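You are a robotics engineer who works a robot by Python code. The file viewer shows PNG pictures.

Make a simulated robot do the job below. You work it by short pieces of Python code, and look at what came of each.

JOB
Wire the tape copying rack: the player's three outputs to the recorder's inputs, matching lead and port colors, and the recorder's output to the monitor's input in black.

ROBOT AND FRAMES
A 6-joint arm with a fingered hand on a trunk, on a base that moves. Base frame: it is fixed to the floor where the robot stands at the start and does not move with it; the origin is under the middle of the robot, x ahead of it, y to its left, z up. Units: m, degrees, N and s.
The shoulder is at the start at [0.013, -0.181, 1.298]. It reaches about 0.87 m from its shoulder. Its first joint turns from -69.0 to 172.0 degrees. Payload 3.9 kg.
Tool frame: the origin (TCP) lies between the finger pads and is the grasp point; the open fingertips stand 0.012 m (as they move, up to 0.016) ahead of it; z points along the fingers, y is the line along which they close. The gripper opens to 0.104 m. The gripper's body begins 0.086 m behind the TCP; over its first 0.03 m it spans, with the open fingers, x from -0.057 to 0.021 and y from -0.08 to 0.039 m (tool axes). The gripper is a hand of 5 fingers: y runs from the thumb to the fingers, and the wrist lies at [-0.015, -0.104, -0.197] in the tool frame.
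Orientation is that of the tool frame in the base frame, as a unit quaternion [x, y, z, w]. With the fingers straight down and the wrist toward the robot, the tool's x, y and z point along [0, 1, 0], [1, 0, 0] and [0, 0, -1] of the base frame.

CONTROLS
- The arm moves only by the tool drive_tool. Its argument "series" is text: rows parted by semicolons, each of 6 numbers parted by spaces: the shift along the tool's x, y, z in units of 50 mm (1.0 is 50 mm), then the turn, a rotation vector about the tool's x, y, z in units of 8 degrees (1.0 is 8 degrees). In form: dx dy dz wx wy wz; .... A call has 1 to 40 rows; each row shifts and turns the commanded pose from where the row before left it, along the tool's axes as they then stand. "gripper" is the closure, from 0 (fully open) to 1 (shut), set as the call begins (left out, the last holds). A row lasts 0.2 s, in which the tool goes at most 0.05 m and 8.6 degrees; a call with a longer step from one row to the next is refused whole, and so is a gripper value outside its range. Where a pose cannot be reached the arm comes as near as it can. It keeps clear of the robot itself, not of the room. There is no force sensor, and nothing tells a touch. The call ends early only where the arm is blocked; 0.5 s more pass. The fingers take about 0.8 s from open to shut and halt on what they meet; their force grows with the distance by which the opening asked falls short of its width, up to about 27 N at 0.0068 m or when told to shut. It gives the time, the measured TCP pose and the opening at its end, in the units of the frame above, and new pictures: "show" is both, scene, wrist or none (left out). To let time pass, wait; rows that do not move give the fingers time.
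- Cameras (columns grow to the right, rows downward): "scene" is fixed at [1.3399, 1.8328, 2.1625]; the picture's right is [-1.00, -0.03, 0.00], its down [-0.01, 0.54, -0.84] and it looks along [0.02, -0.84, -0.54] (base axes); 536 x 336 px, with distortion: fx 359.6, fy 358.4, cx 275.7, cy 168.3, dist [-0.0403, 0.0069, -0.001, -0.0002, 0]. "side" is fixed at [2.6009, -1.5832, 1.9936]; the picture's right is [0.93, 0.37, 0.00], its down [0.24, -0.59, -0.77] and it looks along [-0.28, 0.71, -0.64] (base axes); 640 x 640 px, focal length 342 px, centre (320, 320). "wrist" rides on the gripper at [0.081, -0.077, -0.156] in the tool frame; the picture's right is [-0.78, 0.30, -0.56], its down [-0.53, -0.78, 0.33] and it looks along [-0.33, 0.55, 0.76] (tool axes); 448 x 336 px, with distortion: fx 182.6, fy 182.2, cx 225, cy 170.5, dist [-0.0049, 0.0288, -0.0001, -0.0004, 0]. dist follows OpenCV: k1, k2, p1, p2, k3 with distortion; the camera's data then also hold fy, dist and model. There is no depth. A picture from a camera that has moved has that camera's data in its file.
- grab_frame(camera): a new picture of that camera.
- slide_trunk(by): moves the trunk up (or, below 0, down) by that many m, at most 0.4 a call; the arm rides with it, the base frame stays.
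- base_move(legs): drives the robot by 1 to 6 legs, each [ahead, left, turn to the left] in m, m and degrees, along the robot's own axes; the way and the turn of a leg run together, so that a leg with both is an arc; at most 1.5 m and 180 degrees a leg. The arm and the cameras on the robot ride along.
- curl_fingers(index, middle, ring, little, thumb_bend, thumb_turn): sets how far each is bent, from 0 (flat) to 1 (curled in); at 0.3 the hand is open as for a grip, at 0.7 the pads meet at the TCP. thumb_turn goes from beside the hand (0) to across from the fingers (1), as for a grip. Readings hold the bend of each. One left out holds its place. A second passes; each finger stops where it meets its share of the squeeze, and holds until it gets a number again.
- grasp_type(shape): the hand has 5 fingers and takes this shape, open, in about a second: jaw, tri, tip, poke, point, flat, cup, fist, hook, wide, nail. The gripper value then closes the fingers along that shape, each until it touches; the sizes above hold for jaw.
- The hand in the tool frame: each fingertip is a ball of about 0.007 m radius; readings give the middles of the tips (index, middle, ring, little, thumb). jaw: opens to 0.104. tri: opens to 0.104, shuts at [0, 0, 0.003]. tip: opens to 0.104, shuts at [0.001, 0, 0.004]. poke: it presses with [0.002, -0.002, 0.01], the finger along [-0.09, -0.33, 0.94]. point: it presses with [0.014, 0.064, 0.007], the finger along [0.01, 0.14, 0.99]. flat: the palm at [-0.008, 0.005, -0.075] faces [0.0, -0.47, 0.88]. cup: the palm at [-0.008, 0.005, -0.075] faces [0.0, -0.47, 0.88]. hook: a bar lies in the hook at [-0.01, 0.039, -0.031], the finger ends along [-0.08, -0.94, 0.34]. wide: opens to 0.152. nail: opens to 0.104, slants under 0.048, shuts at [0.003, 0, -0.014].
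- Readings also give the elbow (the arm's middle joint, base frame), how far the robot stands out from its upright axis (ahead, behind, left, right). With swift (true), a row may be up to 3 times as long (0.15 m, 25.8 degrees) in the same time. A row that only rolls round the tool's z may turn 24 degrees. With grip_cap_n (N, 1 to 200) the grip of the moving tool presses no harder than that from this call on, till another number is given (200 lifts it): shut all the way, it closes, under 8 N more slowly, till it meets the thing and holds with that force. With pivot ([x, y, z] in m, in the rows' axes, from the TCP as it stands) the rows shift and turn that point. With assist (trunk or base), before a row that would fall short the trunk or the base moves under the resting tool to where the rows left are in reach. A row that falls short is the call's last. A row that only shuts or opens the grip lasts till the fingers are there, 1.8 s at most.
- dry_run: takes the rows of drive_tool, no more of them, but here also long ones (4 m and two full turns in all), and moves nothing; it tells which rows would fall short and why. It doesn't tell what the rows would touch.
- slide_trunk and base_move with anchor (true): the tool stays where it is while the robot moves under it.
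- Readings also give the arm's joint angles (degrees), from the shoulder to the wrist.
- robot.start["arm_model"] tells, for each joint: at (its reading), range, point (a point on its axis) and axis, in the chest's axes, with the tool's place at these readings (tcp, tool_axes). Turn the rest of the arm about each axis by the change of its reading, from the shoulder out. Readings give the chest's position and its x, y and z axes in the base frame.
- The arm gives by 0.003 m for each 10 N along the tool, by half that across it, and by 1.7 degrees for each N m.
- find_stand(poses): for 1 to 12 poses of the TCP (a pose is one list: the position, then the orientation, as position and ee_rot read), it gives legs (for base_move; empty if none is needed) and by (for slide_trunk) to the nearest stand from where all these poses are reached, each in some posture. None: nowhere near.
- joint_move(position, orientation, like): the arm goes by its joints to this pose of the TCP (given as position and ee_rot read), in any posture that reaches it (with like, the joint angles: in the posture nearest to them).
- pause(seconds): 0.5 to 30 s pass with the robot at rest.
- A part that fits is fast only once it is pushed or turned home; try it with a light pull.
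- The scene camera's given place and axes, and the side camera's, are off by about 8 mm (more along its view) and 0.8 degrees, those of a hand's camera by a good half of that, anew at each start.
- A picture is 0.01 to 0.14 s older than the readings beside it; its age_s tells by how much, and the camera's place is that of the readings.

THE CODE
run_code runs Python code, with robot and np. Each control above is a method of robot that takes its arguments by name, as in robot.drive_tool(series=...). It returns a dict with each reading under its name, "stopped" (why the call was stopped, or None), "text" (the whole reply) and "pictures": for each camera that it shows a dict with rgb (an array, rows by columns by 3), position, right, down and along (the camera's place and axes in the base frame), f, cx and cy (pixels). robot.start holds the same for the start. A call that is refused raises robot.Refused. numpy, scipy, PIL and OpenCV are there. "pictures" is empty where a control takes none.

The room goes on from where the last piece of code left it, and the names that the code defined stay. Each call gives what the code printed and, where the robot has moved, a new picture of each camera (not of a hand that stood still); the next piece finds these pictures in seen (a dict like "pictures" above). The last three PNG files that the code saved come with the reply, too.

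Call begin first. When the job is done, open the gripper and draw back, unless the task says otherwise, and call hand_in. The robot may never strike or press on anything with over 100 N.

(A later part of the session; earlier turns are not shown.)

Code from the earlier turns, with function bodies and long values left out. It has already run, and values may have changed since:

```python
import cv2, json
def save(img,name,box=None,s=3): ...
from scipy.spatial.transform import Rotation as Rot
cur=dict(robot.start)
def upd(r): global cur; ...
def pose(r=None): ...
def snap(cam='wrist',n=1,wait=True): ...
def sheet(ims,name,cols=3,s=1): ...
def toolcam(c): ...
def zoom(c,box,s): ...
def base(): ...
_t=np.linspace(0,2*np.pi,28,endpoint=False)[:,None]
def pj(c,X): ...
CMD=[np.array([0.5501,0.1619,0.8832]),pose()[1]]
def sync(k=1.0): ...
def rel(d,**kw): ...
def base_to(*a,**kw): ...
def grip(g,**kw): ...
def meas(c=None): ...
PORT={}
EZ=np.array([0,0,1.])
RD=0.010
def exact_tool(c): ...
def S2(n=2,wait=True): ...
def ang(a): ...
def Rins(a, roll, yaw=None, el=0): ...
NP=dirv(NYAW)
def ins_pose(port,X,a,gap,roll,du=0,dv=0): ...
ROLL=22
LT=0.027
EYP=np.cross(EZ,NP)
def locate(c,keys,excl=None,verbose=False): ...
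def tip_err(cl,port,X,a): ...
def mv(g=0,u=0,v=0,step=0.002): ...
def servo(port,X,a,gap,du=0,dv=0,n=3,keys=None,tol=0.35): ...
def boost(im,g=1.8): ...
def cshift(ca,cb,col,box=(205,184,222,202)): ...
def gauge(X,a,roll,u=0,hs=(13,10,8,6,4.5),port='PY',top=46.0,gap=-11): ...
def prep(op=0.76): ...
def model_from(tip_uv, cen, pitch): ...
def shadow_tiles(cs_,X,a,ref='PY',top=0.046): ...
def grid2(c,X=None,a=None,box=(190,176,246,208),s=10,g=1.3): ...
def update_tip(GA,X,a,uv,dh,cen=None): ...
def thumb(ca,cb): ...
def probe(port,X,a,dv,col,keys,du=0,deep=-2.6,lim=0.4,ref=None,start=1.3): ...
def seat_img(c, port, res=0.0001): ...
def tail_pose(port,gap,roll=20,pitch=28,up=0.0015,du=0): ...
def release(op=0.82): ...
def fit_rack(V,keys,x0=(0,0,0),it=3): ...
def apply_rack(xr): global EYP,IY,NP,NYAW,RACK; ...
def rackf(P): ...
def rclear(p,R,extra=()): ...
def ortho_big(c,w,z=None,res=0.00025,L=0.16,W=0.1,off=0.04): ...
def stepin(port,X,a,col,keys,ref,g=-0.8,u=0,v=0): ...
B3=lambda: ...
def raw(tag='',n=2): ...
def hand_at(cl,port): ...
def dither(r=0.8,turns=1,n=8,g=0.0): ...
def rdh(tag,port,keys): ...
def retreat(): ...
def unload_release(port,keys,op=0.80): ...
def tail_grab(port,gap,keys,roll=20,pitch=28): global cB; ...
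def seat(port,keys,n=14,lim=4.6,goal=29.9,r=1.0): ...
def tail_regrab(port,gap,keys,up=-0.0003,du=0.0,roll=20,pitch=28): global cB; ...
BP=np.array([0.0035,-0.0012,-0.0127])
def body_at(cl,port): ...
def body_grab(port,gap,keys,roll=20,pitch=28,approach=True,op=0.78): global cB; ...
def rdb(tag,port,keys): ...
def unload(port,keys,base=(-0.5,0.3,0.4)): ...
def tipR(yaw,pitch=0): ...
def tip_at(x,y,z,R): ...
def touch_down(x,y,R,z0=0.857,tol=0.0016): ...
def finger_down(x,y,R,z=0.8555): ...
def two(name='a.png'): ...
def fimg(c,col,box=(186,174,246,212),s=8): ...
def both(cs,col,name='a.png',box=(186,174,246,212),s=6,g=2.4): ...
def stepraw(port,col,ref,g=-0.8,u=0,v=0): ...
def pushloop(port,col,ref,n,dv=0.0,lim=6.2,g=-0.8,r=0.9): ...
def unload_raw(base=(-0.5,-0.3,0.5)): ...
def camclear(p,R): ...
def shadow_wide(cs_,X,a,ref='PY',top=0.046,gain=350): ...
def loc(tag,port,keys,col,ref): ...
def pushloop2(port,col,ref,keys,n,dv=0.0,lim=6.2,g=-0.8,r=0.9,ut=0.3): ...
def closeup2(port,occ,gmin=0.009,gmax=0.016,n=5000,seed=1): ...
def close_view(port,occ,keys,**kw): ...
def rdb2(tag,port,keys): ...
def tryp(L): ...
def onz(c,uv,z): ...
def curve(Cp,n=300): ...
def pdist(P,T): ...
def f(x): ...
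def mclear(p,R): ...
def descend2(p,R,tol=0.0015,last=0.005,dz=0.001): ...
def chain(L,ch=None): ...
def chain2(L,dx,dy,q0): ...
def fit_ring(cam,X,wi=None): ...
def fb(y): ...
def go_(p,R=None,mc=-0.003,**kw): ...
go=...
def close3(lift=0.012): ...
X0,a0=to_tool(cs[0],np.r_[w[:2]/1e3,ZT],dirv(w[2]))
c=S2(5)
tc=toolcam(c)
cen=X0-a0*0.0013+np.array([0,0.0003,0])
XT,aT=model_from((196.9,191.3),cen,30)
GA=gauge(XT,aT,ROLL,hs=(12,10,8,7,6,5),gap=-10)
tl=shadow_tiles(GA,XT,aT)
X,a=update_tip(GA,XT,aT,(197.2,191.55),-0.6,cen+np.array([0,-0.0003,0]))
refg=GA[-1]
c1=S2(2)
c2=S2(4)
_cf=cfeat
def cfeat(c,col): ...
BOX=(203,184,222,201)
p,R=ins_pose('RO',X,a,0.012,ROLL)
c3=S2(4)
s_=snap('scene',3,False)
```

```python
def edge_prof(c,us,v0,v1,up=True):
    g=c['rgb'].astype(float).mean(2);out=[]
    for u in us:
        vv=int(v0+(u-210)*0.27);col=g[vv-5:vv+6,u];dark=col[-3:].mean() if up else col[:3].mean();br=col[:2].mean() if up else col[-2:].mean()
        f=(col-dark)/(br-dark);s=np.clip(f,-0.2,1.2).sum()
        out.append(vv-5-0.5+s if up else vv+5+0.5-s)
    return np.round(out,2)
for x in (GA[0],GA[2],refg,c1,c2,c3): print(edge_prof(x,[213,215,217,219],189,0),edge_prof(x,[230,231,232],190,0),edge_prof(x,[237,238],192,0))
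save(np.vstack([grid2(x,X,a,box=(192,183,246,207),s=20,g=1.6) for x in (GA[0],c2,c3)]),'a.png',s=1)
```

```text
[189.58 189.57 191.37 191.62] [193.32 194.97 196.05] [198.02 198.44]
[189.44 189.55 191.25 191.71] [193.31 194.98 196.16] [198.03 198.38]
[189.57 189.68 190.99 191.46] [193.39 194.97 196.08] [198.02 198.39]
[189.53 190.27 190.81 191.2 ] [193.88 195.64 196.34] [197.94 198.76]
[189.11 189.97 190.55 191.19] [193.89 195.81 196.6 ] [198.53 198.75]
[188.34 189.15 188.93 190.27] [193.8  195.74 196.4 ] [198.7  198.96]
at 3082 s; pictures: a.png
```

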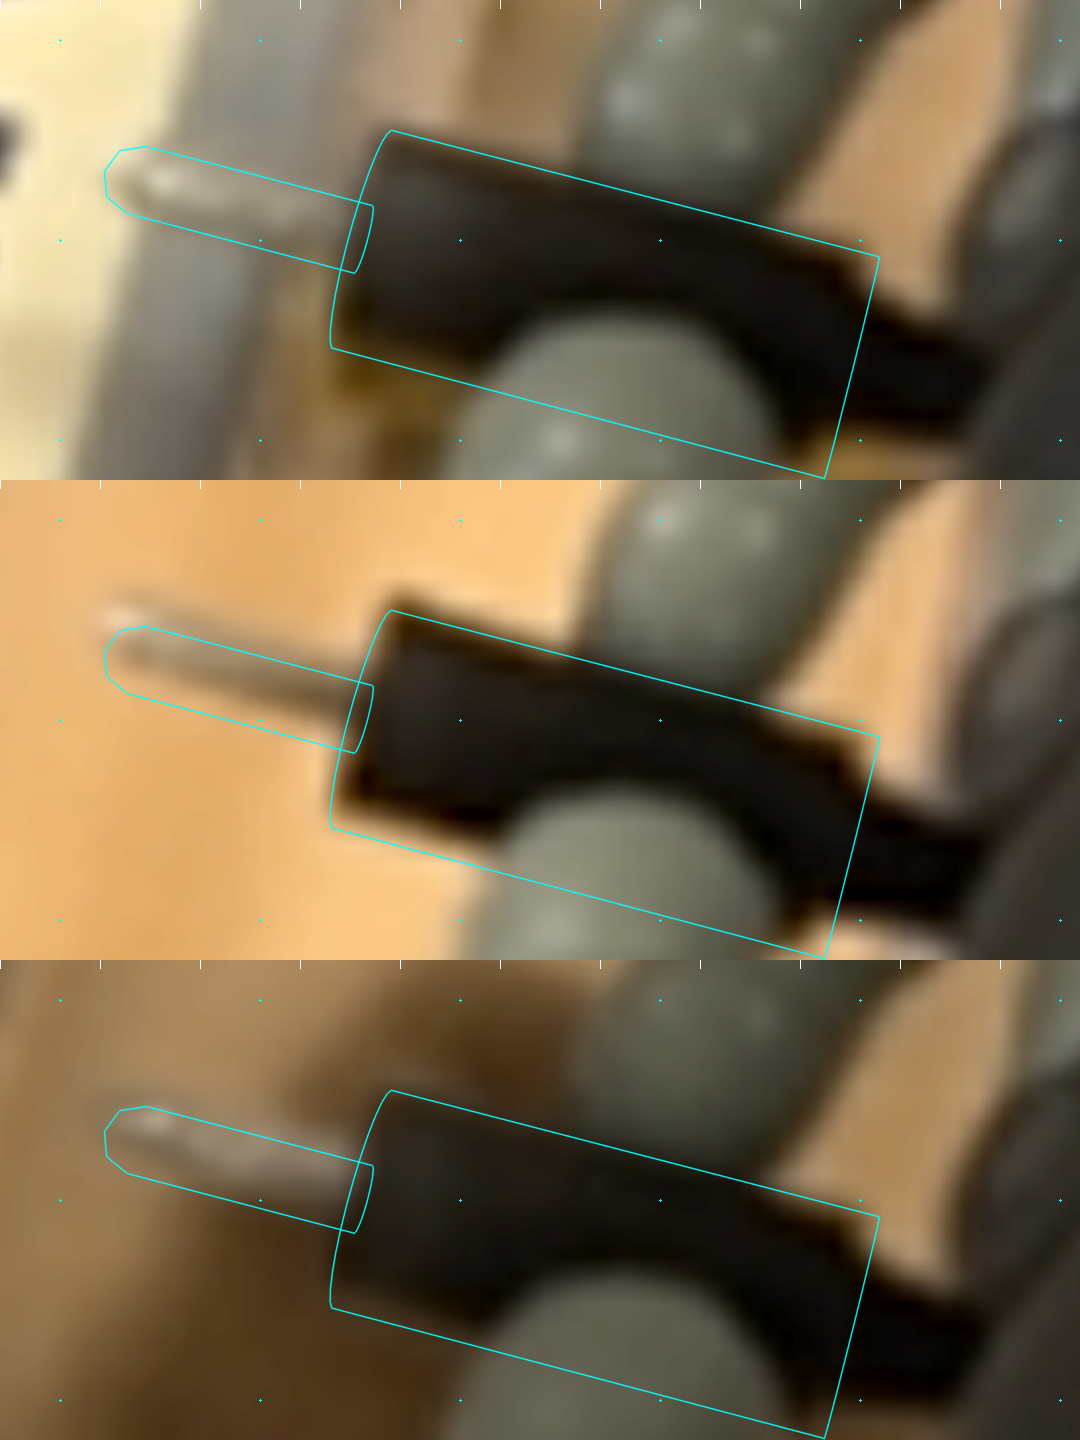

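```python
def pinline(c,u0=199,u1=206):
    f=cv2.GaussianBlur(c['rgb'].astype(np.float32),(0,0),0.4)+4;b=f[:,:,2]/f.sum(2);pts=[]
    for u in range(u0,u1+1):
        vc=190.9+(u-197)*0.28;vs=np.arange(int(round(vc))-4,int(round(vc))+5);col=b[vs,u];bg=np.interp(vs,[vs[0],vs[-1]],[col[0],col[-1]]);w_=np.clip(col-bg-0.15*(col-bg).max(),0,None);pts.append((u,(vs*w_).sum()/w_.sum()))
    pts=np.array(pts);return (pts[:,1]-0.28*(pts[:,0]-203)).mean(),np.polyfit(pts[:,0],pts[:,1],1)[0]
def model_v(X,a,u=203):
    P=pj(tc,np.array([X+a*0.013,X+a*LT]));return np.interp(u,P[::-1,0],P[::-1,1])
print(model_v(X,a),pinline(c2),pinline(c3))
c4=S2(4);print(pinline(c4));upd(robot.pause(seconds=6));c5=S2(4);print(pinline(c5),cshift(c3,c5,'K',BOX))
PV0=np.array([0.0032,-0.0017,-0.0142])
def tilt(X,a,deg):
    Q=Rot.from_euler('y',deg,degrees=True).as_matrix();return PV0+Q@(X-PV0),Q@a
for dg in (0,2,4,6):
    X_,a_=tilt(X,a,dg);print(dg,round(model_v(X_,a_),2),pj(tc,X_+a_*LT).round(2),ang(a_),((X_+a_*LT)-(X+a*LT))@CMD[1].T@B3()*1e3)
```

```text
193.0707823791946 (np.float64(191.77118677197296), np.float64(0.22467439588755794)) (np.float64(192.42640484578817), np.float64(0.30030814697613845))
(np.float64(192.31243485489762), np.float64(0.33293779327059125))
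(np.float64(192.31432700279532), np.float64(0.310105325219629)) [0.048 0.014]
0 193.07 [[197.2  191.55]] (np.float64(31.34), np.float64(-2.75)) [0. 0. 0.]
2 192.71 [[197.07 191.06]] (np.float64(29.34), np.float64(-2.75)) [-0.0782  0.3923  0.9613]
4 192.35 [[196.98 190.58]] (np.float64(27.34), np.float64(-2.75)) [-0.1202  0.7837  1.9252]
6 191.99 [[196.92 190.1 ]] (np.float64(25.34), np.float64(-2.75)) [-0.1259  1.1738  2.8905]
at 3089 s; pictures: scene, wrist, side
```

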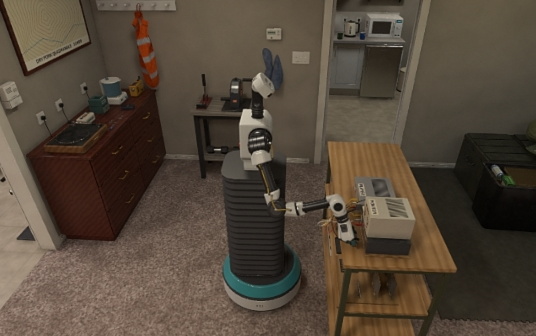

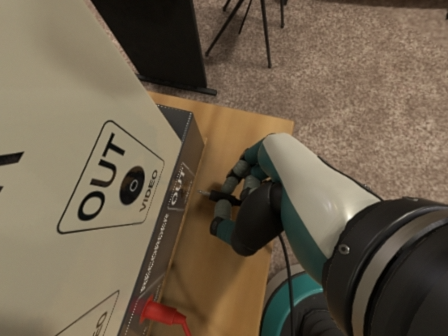

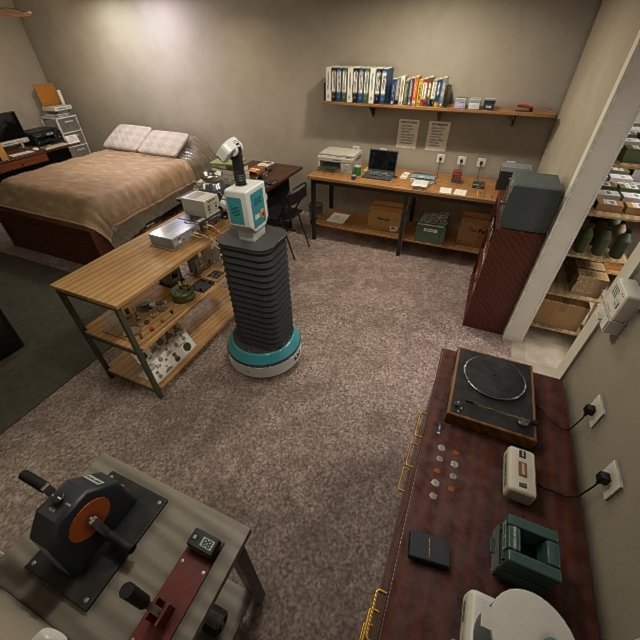

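```python
Xg,ag=X.copy(),a.copy();X,a=tilt(Xg,ag,3.9)
R=Rins(tilt(Xg,ag,2.0)[1],ROLL);p=PORT['RO']+NP*0.009-R@(X+a*LT);print(camclear(p,R)[0],round(rclear(p,R),4))
go(p,R,step=0.003,astep=1.5)
keys=['MO']
cl=servo('RO',X,a,5,keys=keys);ref=cl;print(pinline(S2(3)))
im=grid2(cl,X,a,box=(170,172,240,212),s=12,g=2.0)
def draw_port(im,cl,port,box,s):
    for r in (RD,0.0026):
        pp=pj(cl,PORT[port]+r*(np.cos(_t)*EYP+np.sin(_t)*EZ));cv2.polylines(im,[np.round((pp-box[:2])*s*16).astype(np.int32)],True,(255,0,255),1,cv2.LINE_AA,4)
    return im
save(np.vstack([draw_port(im,cl,'RO',np.array((170,172,240,212)),12),grid2(cl,None,None,box=(170,172,240,212),s=12,g=2.4)]),'a.png',s=1)
```

```text
0.03949439042709525 0.0145
tip gap,u,v [10.9   1.25  0.17]
tip gap,u,v [ 3.48  0.09 -0.99]
tip gap,u,v [ 5.51 -0.8   0.25]
tip gap,u,v [ 4.53  0.39 -1.09]
(np.float64(192.56153081454218), np.float64(0.3130501731450292))
at 3095 s; pictures: scene, wrist, side, a.png
```

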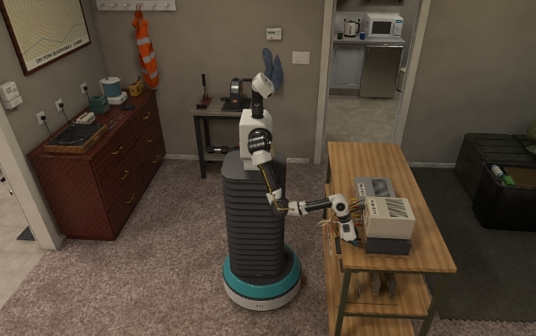

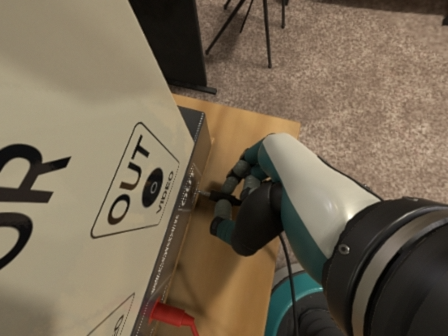

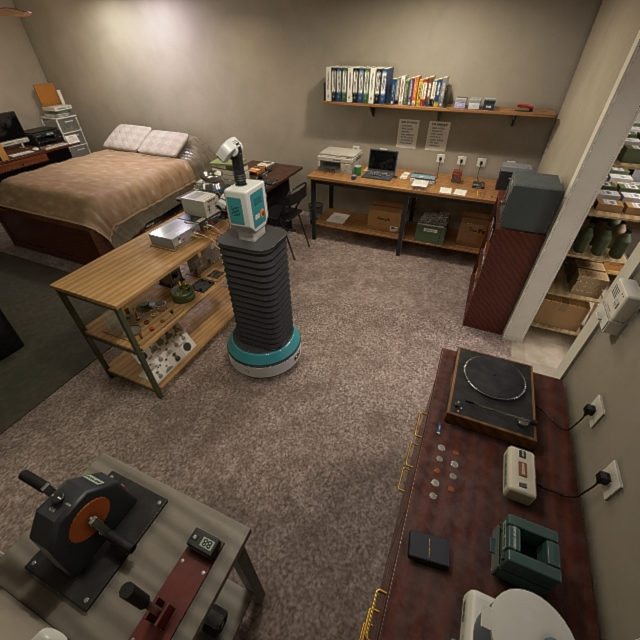

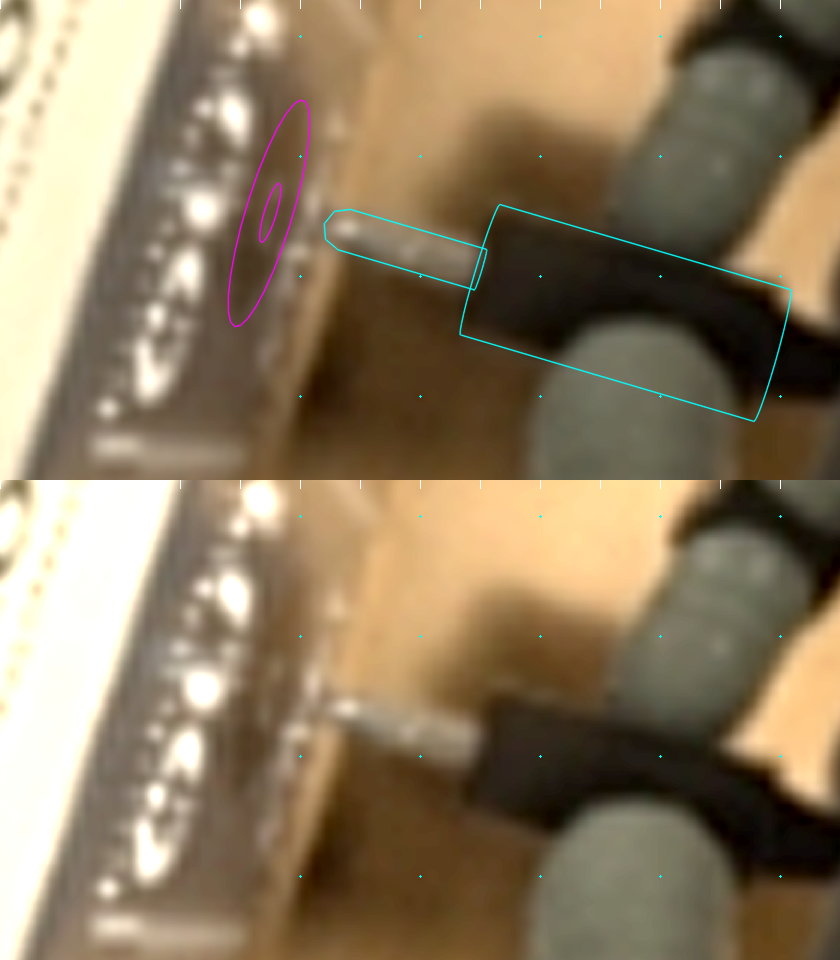

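```python
X,a=tilt(Xg,ag,3.4)
ok,out=probe('RO',X,a,0.0,'K',keys,ref=ref,deep=-3.2,lim=0.7);print(ok,camclear(*CMD)[0])
B_=(176,172,240,208)
save(np.vstack([draw_port(grid2(x,X,a,box=B_,s=12,g=2.2),x,'RO',np.array(B_),12) for x in (out[0],out[-1])]+[grid2(out[-1],None,None,box=B_,s=12,g=2.4)]),'a.png',s=1)
```

```text
pre  [1.77 0.89 0.52] plug [0.04 0.22] thumb [0.1 0. ]
  pre  [2.1  0.07 0.29] plug [-0.01  0.05] thumb [0.1 0. ]
  hand [ 1.35 -0.24  0.15] plug [-0.04  0.14] thumb [ 0.15 -0.05]
  hand [ 0.55 -0.14  0.45] plug [0.01 0.16] thumb [0.1 0. ]
  hand [-0.23 -0.33  0.5 ] plug [0.02 0.11] thumb [0.15 0.  ]
  hand [-1.03 -0.35 -0.4 ] plug [0.03 0.27] thumb [0.1  0.05]
  hand [-2.09  0.67  0.01] plug [-0.34 -0.26] thumb [0.25 0.  ]
  hand [-2.65  0.58  0.13] plug [-0.18 -0.26] thumb [0.3  0.05]
  hand [-2.78  0.44  1.08] plug [-0.14 -0.25] thumb [0.45 0.1 ]
  hand [-3.27  0.38 -0.57] plug [ 0.12 -0.23] thumb [0.55 0.15]
True 0.025416765762585225
at 3105 s; pictures: scene, wrist, side, a.png
```

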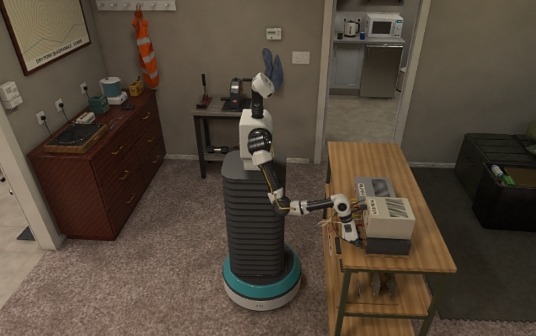

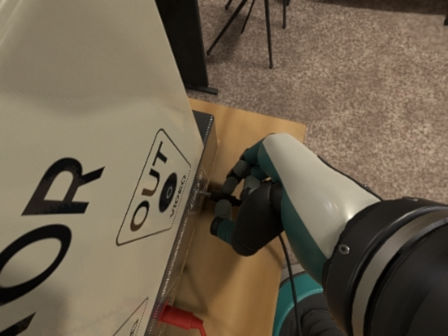

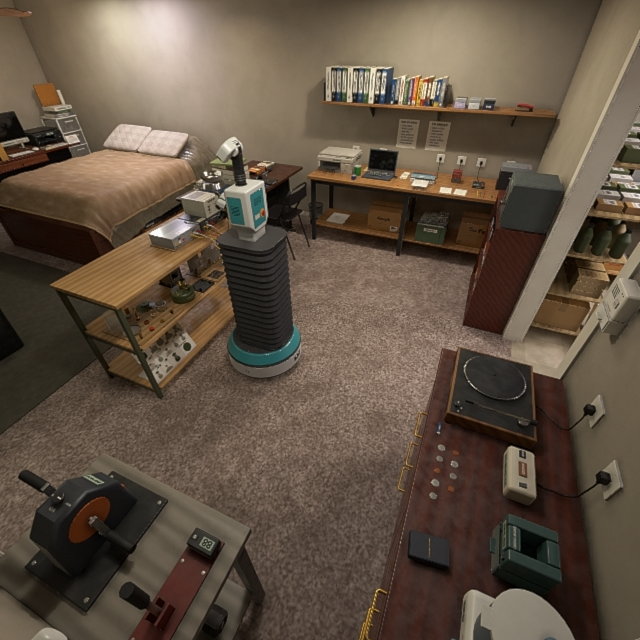

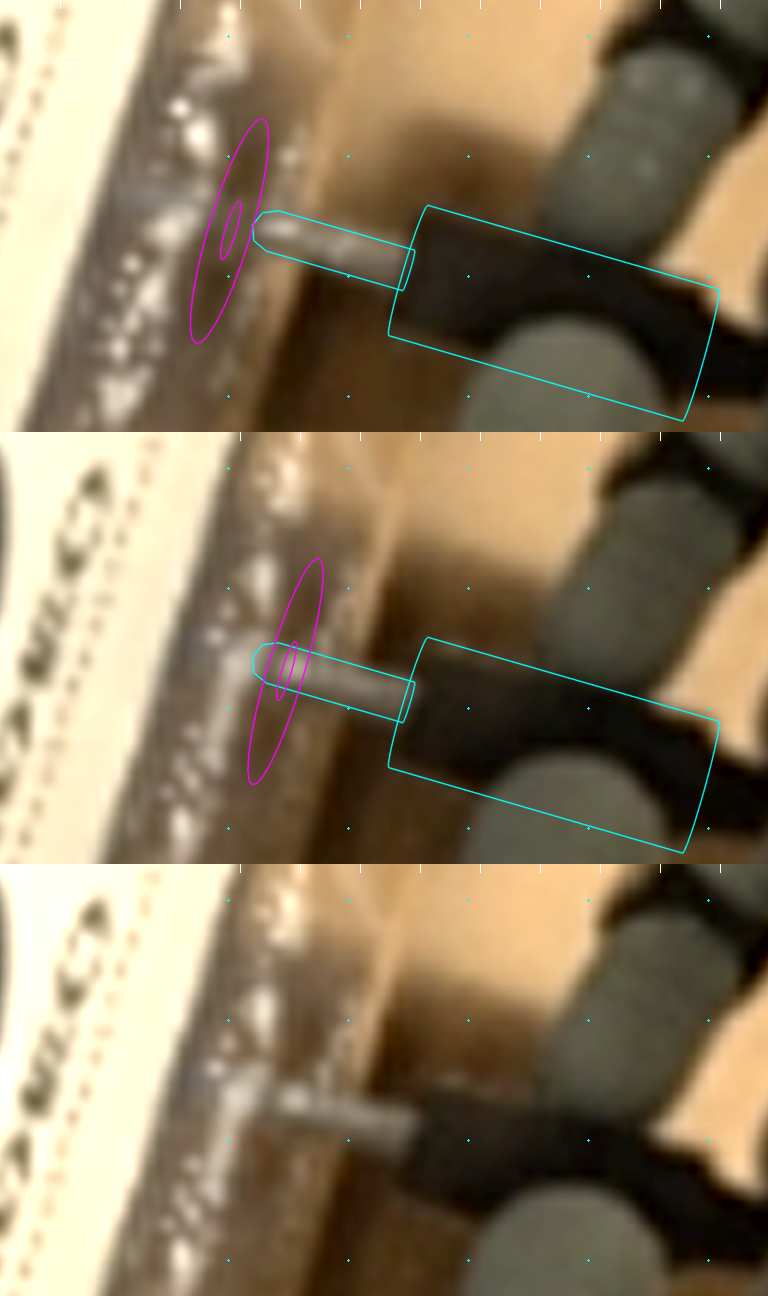

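```python
COL='K'
def stepK(port,keys,g=-0.8,r=0.9,dv=0):
    if dv: mv(0,0,dv)
    dither(r,2,8,g);c=S2(3);er=tip_err(c,port,X,a);d=(CMD[0]-exact_tool(c)[0])@B3()*1e3
    try: cl=locate(c,keys)
    except Exception: cl=c
    print('  hand',tip_err(cl,port,X,a).round(1),'raw',er.round(1),'cmd-raw',d.round(1),'plug',cshift(ref,c,'K',BOX).round(2),'thumb',thumb(ref,c).round(2),cur['gripper_width'],'cam',round(camclear(*exact_tool(c))[0],4));return cl,d
O=[out[-1]]
for i in range(2): O.append(stepK('RO',keys)[0])
save(np.vstack([grid2(x,None,None,box=B_,s=12,g=2.4) for x in O]),'a.png',s=1)
```

```text
hand [-4.9 -0.4 -0.3] raw [-4.6 -0.4 -0.4] cmd-raw [-1.7 -1.1  0.7] plug [0.64 0.29] thumb [-0.05  0.  ] 0.0043 cam 0.0271
  hand [-5.6 -0.3 -0.7] raw [-6.3  0.1 -0.5] cmd-raw [-0.8 -1.6  0.7] plug [0.73 0.16] thumb [ 0.2  -0.05] 0.0044 cam 0.0253
at 3114 s; pictures: scene, wrist, side, a.png
```

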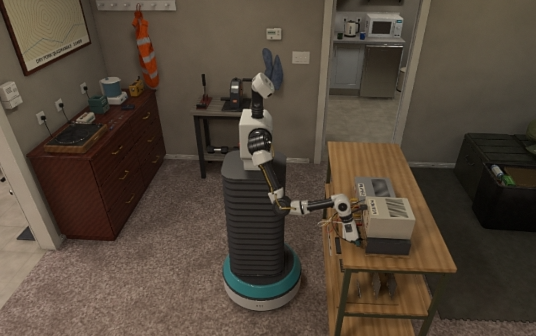

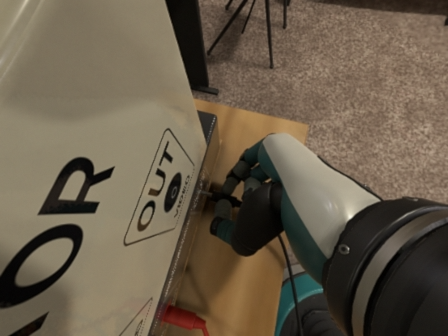

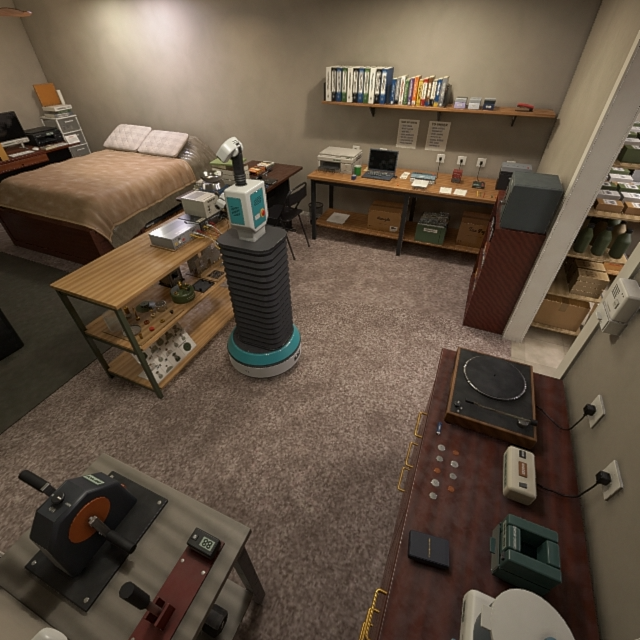

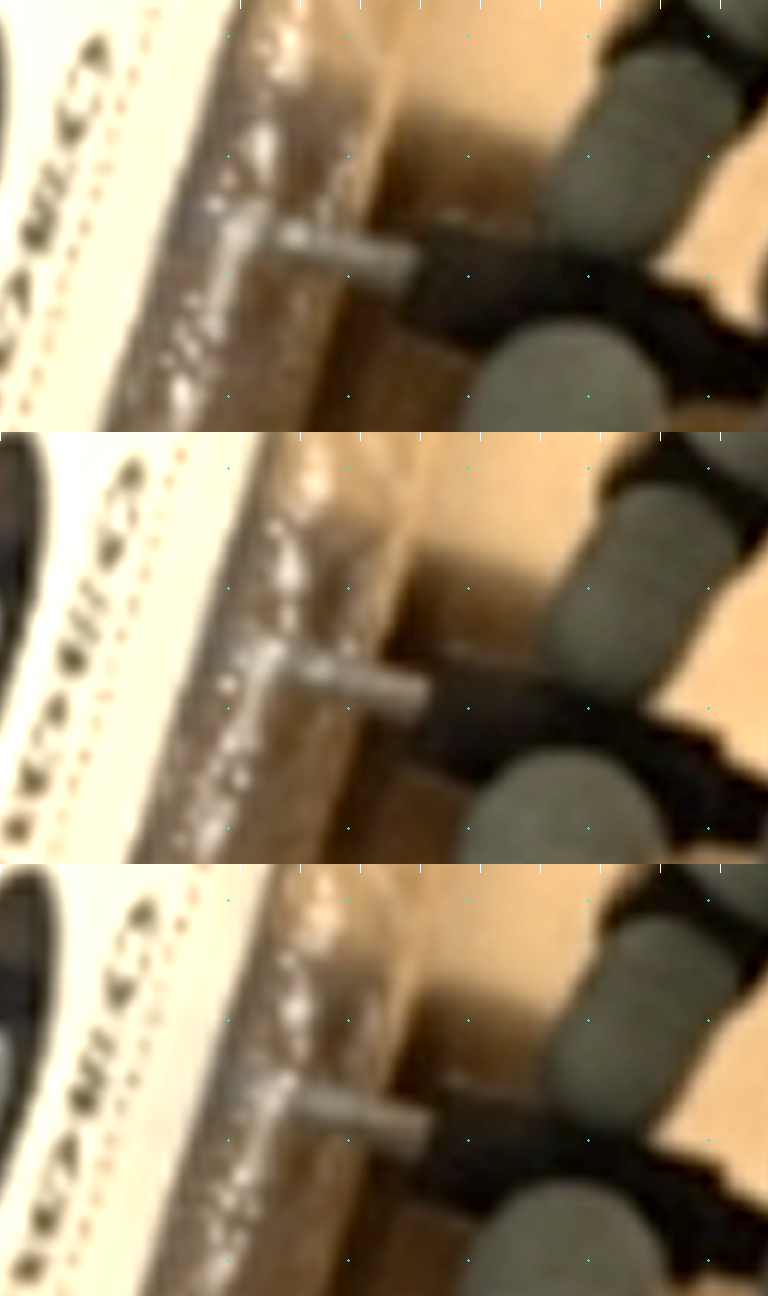

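```python
grip(1.0,grip_cap_n=12);upd(robot.pause(seconds=0.5));mv(0,0.5,0)
O=[]
for i in range(2): O.append(stepK('RO',keys)[0])
grip(1.0,grip_cap_n=22);upd(robot.pause(seconds=0.5))
O.append(stepK('RO',keys,dv=0.3)[0])
save(np.vstack([grid2(x,None,None,box=B_,s=12,g=2.4) for x in O]),'a.png',s=1)
```

```text
hand [-5.7  0.3 -1.1] raw [-5.8  0.3 -1.1] cmd-raw [-2.1 -1.3  1.3] plug [-0.27 -0.13] thumb [-0.45 -0.4 ] 0.0039 cam 0.0256
  hand [-6.9  0.4 -0.9] raw [-7.4  0.7 -0.8] cmd-raw [-1.3 -1.7  1.1] plug [-0.36  0.16] thumb [-1.3 -1.2] 0.0038 cam 0.0243
  hand [-8.7 -0.7 -0.2] raw [-8.8 -1.  -0.2] cmd-raw [-0.8 -0.1  0.6] plug [0.92 0.79] thumb [-0.95 -1.2 ] 0.0036 cam 0.0222
at 3129 s; pictures: scene, wrist, side, a.png
```

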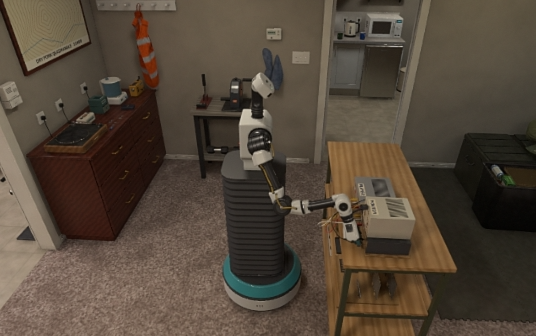

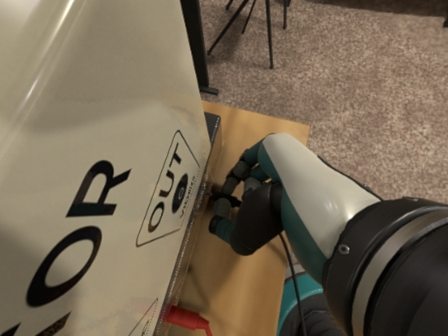

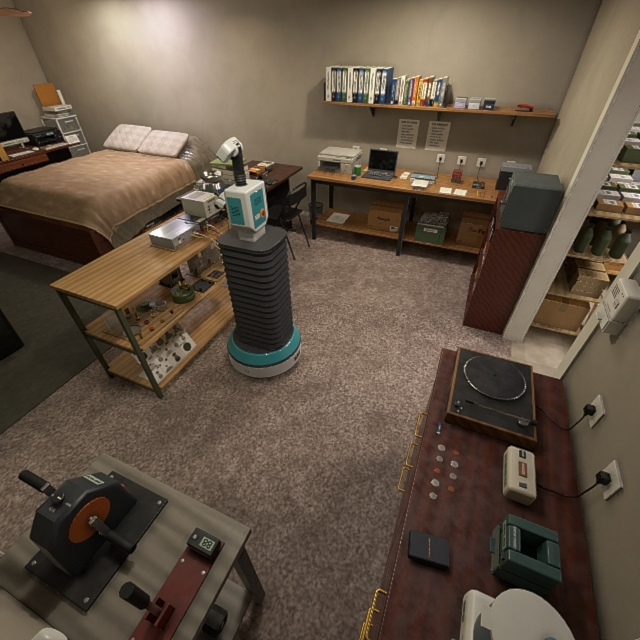

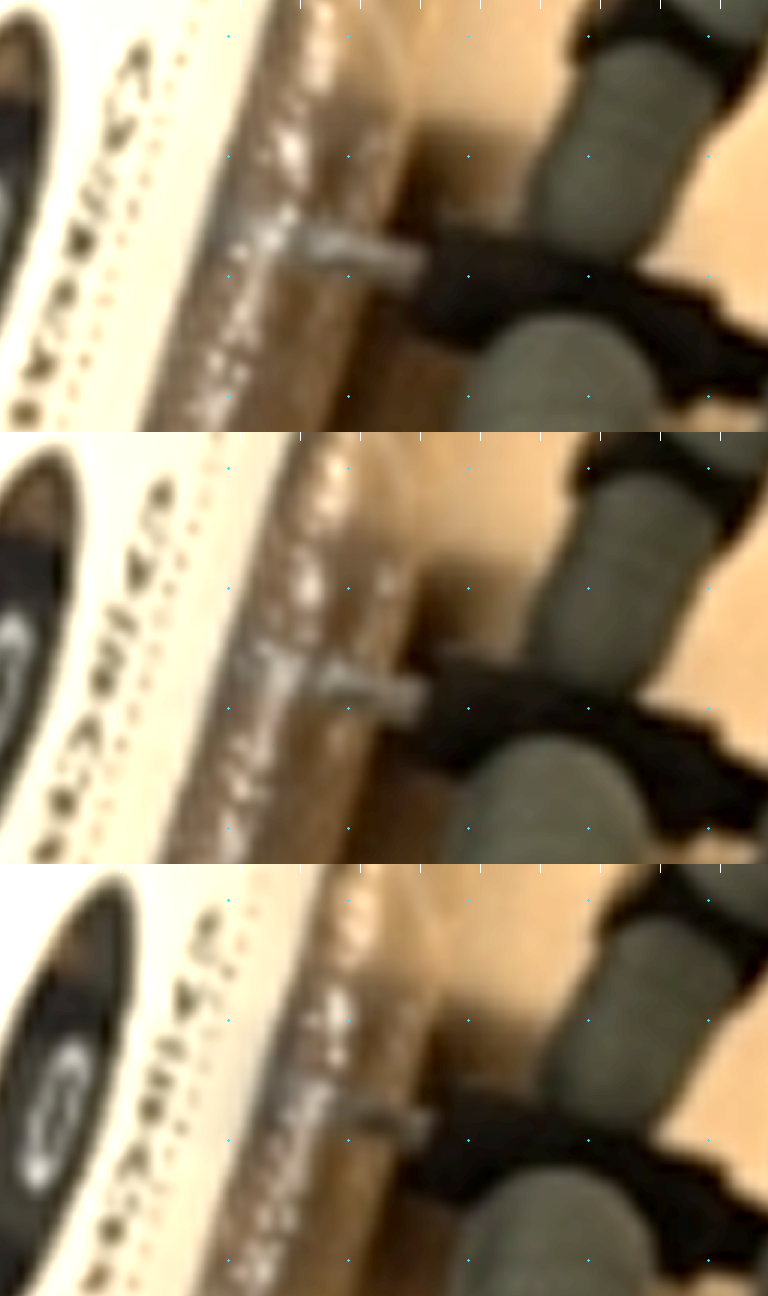

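```python
mv(0.5,0,0);grip(1.0,grip_cap_n=8);release(0.79);upd(robot.pause(seconds=0.5));print((meas()[0]-CMD[0]).round(4))
mv(5,0,0);c1=S2(3);up=-CMD[1][:,2];rel(up*0.012+EZ*0.008+NP*0.006);sync()
prep(0.78)
R=tail_pose('RO',0.026,roll=20,pitch=33)[1];p=PORT['RO']+NP*0.026-R@BP
go(p-R[:,2]*0.022+NP*0.008+EZ*0.003,R,step=0.006,astep=2)
c2=S2(4);cl=locate(c2,keys);print(body_at(cl,'RO').round(1))
im=seat_img(cl,'RO')
save(np.vstack([grid2(c1,None,None,box=(166,172,240,212),s=10,g=2.4),grid2(c2,None,None,box=(156,176,230,216),s=10,g=2.4),cv2.resize(boost(im,2.0),(740,423))]),'a.png',s=1)
```

```text
[-0.001   0.0015 -0.0016]
[45.6  5.7 21.3]
at 3139 s; pictures: scene, wrist, side, a.png
```

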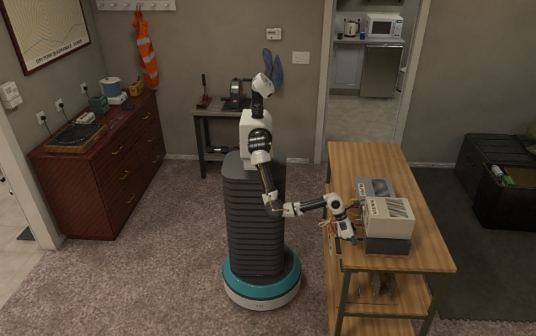

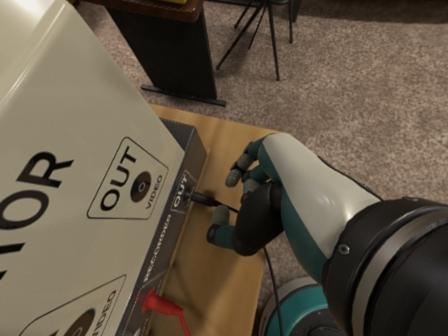

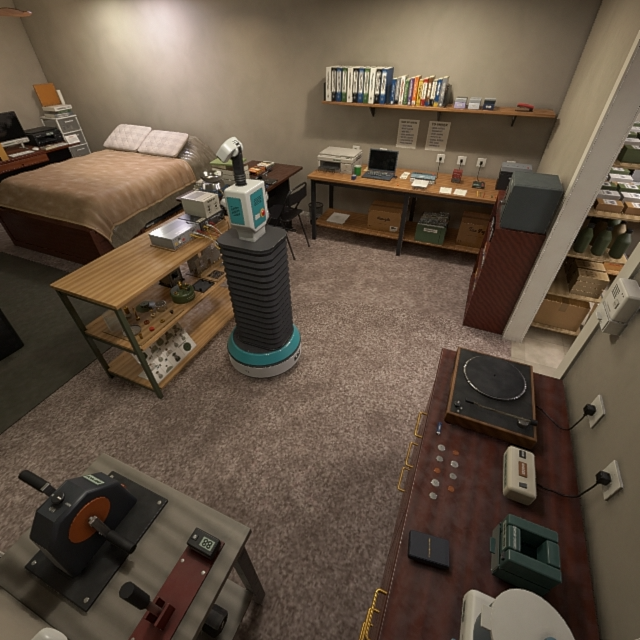

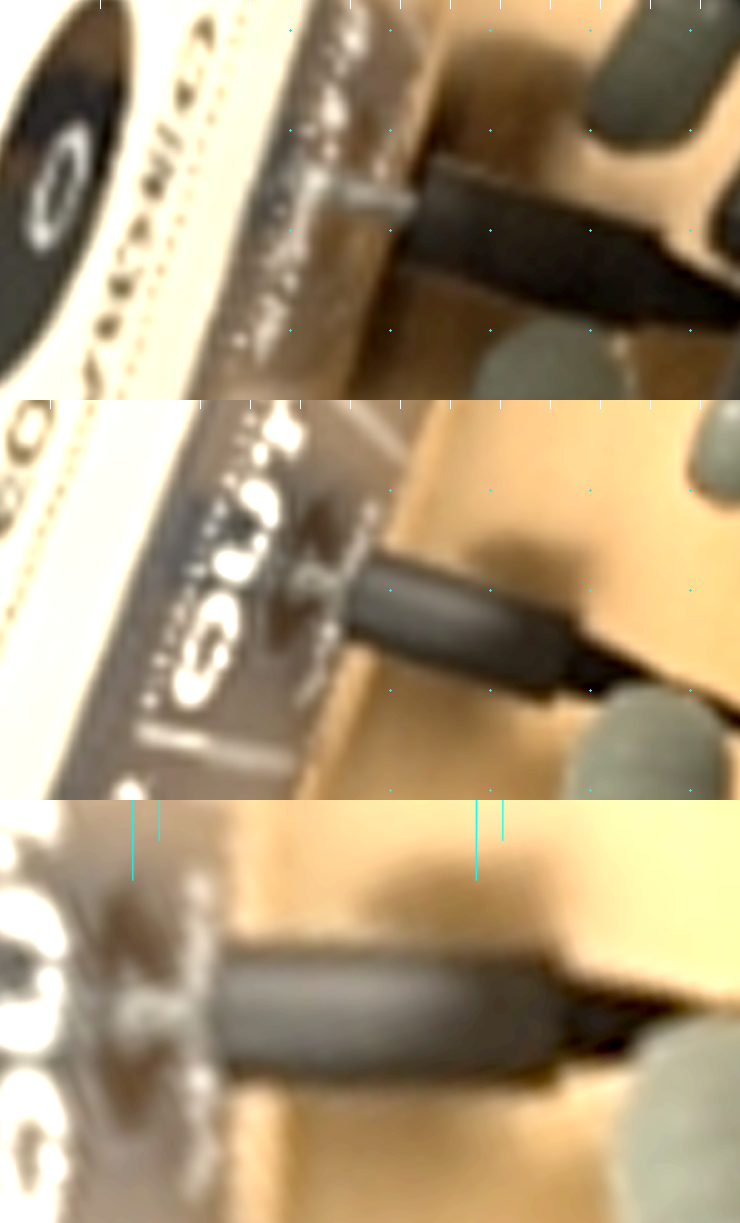

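```python
c1,c2=body_grab('RO',0.026,keys,roll=20,pitch=33,approach=False)
grip(1.0,grip_cap_n=12);upd(robot.pause(seconds=0.5));rdb2('12','RO',keys)
grip(1.0,grip_cap_n=22);upd(robot.pause(seconds=0.5));c,h,d=rdb2('22','RO',keys);O=[c]
for i in range(4):
    mv(0,0,0.15);dither(1.0,2,8,-0.8);c,h,d=rdb2(i,'RO',keys);O.append(c)
    if d[0]<-5:break
save(np.vstack([grid2(x,None,None,box=B_,s=12,g=2.4) for x in (c2,O[0],O[-1])]),'a.png',s=1)
```

```text
clear 0.016
[27.15  0.28  0.8 ] [-1.  -0.2 -0.6]
[26.09  0.56 -0.77] [-0.7 -0.7  0.4]
[26.13  0.51 -0.77] [-0.8 -1.1  0.9]
[25.95  0.54 -0.37] [-0.6 -1.1  0.5] 0.0059 [0.004, 0.0085, -0.0131] [0.003, -0.0128, -0.0151]
12 hand [25.89  0.4  -0.27] raw [25.27  0.05 -0.08] cmd-raw [ 0.1 -0.6  0.2] 0.0055 thumb [0. 0.] plug [0.08 0.08]
22 hand [26.13 -0.02  0.12] raw [25.88 -0.39  0.2 ] cmd-raw [-0.6 -0.2 -0. ] 0.0045 thumb [ 0.05 -0.05] plug [-0.13 -0.09]
0 hand [24.95  0.59  1.54] raw [24.94  0.55  1.53] cmd-raw [-0.4 -1.1 -1.2] 0.0043 thumb [-0.05  0.55] plug [ 0.44 -0.6 ]
1 hand [25.03 -0.34  1.02] raw [25.   -0.56  1.02] cmd-raw [-1.3  0.  -0.6] 0.0043 thumb [-0.6   0.15] plug [0.45 0.08]
2 hand [24.87 -0.07  0.82] raw [24.85 -0.25  0.81] cmd-raw [-1.9 -0.3 -0.2] 0.0043 thumb [-0.35  0.3 ] plug [ 0.44 -0.08]
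3 hand [24.73  0.06  0.8 ] raw [24.94 -0.44  0.67] cmd-raw [-2.8 -0.1  0.1] 0.0043 thumb [-0.25  0.2 ] plug [ 0.55 -0.1 ]
at 3169 s; pictures: scene, wrist, side, a.png
```

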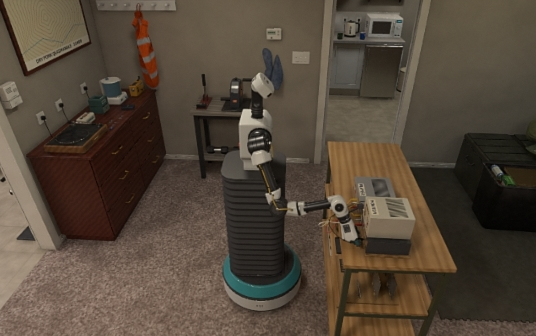

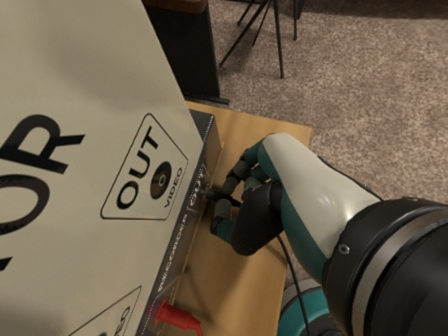

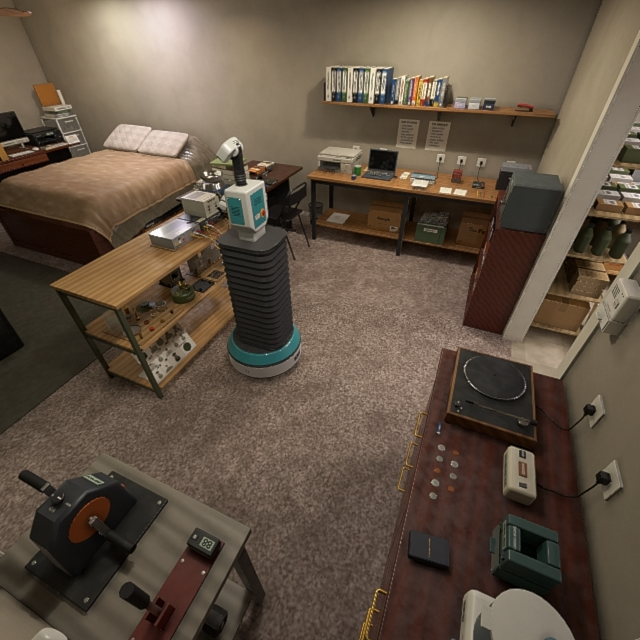

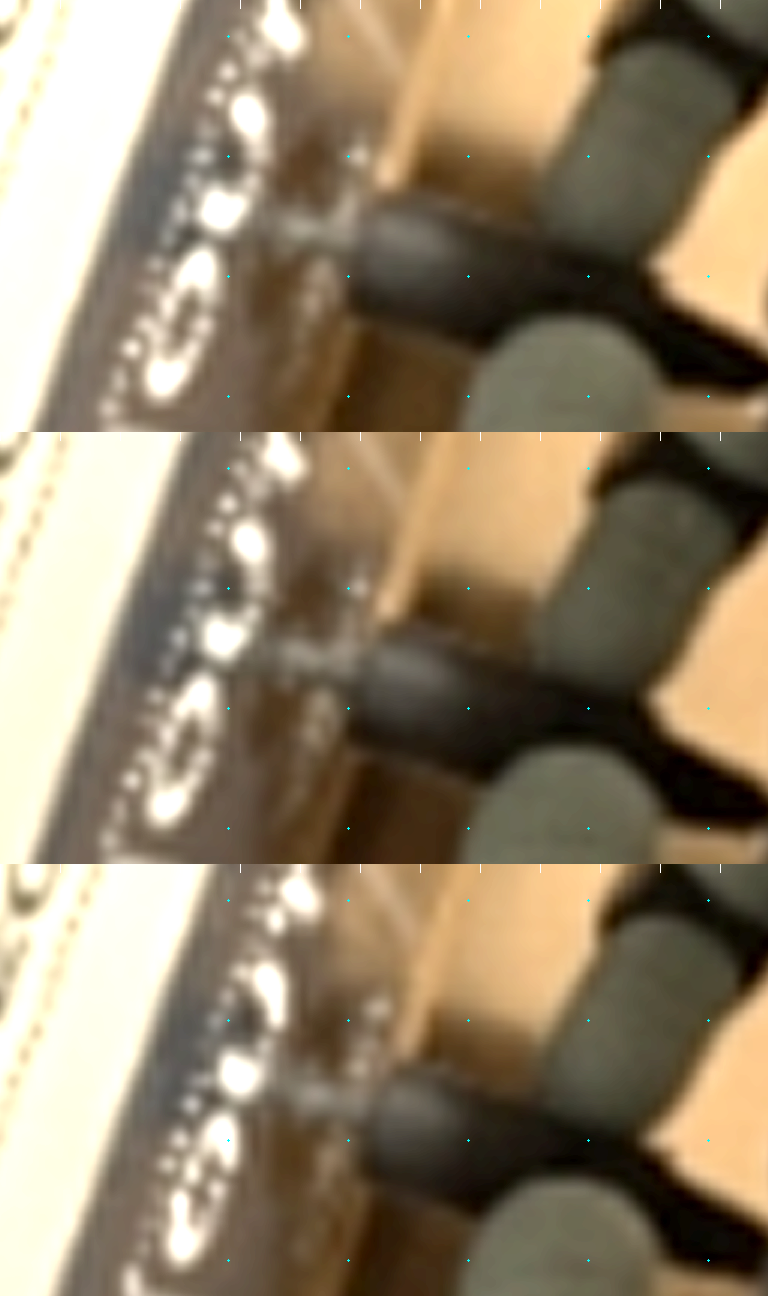

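```python
O=[c];dp=d[0]
for i in range(6):
    dither(1.2,2,8,-0.7);c,h,d=rdb2(i,'RO',keys);O.append(c)
    if d[0]<-5.5 or h[0]<19.5:break
save(np.vstack([grid2(x,None,None,box=B_,s=12,g=2.4) for x in (O[0],O[len(O)//2],O[-1])]),'a.png',s=1)
```

```text
0 hand [24.15  0.6   0.5 ] raw [23.53  1.21  0.77] cmd-raw [-2.1 -1.8 -0. ] 0.0043 thumb [0.35 0.25] plug [ 0.85 -0.22]
1 hand [23.87  0.63  0.3 ] raw [23.22  1.23  0.57] cmd-raw [-2.5 -1.8  0.2] 0.0044 thumb [0.45 0.25] plug [ 0.94 -0.19]
2 hand [23.88  0.16  0.49] raw [23.19  0.78  0.77] cmd-raw [-3.2 -1.4  0. ] 0.0042 thumb [0.05 0.25] plug [ 0.84 -0.02]
3 hand [23.46  0.12  0.08] raw [23.1   0.61  0.25] cmd-raw [-3.8 -1.2  0.5] 0.0042 thumb [0.1  0.15] plug [1.03 0.04]
4 hand [23.25  0.35  0.08] raw [22.91  0.84  0.25] cmd-raw [-4.3 -1.4  0.5] 0.0042 thumb [0.2 0.2] plug [1.08 0.05]
5 hand [22.95  0.62  1.05] raw [22.85  0.4   1.07] cmd-raw [-4.9 -1.  -0.3] 0.0042 thumb [0.35 0.1 ] plug [ 1.11 -0.04]
at 3194 s; pictures: scene, wrist, side, a.png
```

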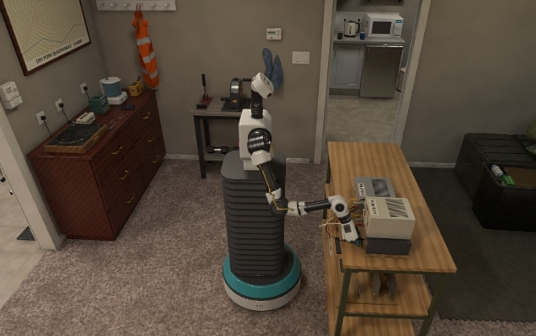

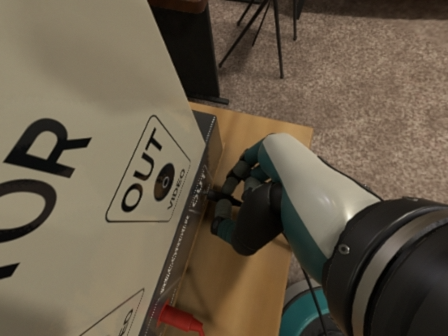

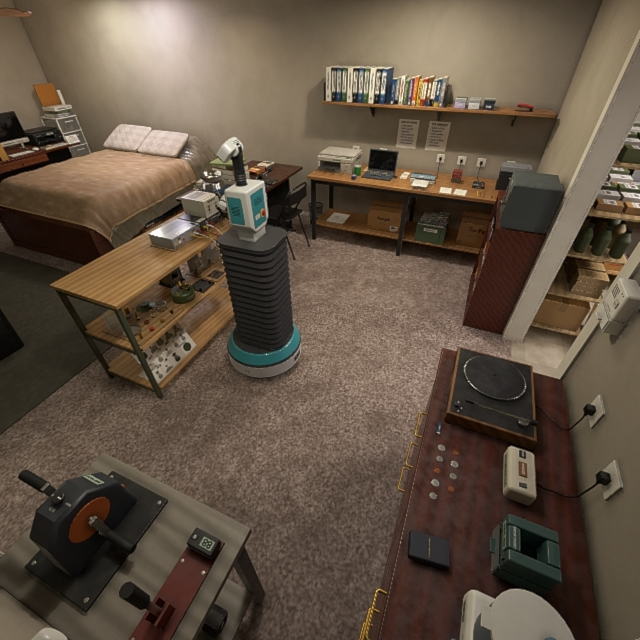

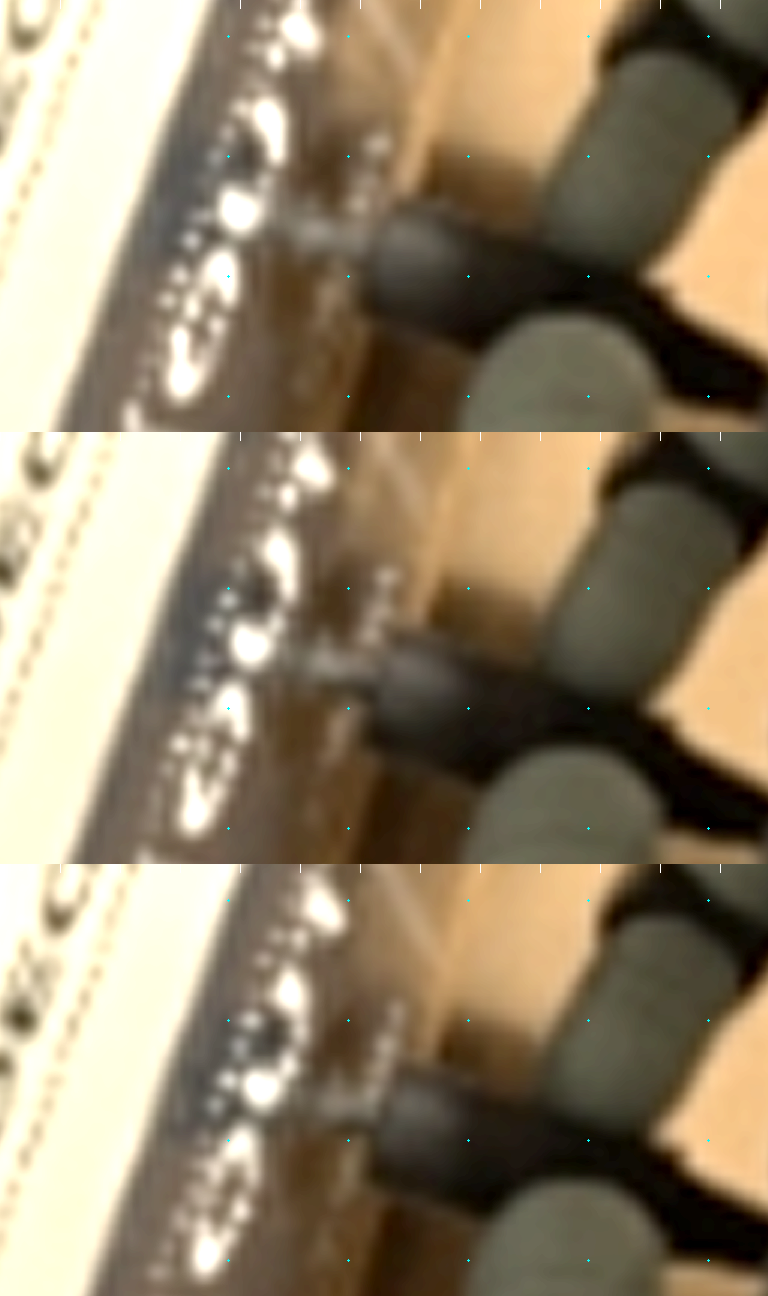

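```python
mv(0,0.5,0.7);O=[c]
for i in range(4):
    dither(1.3,2,8,-0.5);c,h,d=rdb2(i,'RO',keys);O.append(c)
    if d[0]<-5.8 or h[0]<19.5:break
save(np.vstack([grid2(x,None,None,box=B_,s=12,g=2.4) for x in (O[0],O[len(O)//2],O[-1])]),'a.png',s=1)
```

```text
!! pose error [ 0.0055  0.0006 -0.0006]
0 hand [22.55  0.23  1.03] raw [22.71  0.08  0.95] cmd-raw [-5.3 -0.2  0.5] 0.0042 thumb [0.4 0. ] plug [1.09 0.01]
1 hand [22.18  0.38  1.2 ] raw [21.02  0.78  1.5 ] cmd-raw [-4.2 -0.9 -0. ] 0.0042 thumb [ 0.   -0.15] plug [0.76 0.43]
2 hand [21.68  0.68  1.34] raw [20.67  0.92  1.61] cmd-raw [-4.3 -1.  -0.1] 0.0042 thumb [ 0.05 -0.15] plug [0.56 0.22]
3 hand [21.54  0.37  1.24] raw [20.5   0.57  1.51] cmd-raw [-4.6 -0.7 -0. ] 0.0042 thumb [ 0.  -0.2] plug [0.65 0.45]
at 3211 s; pictures: scene, wrist, side, a.png
```

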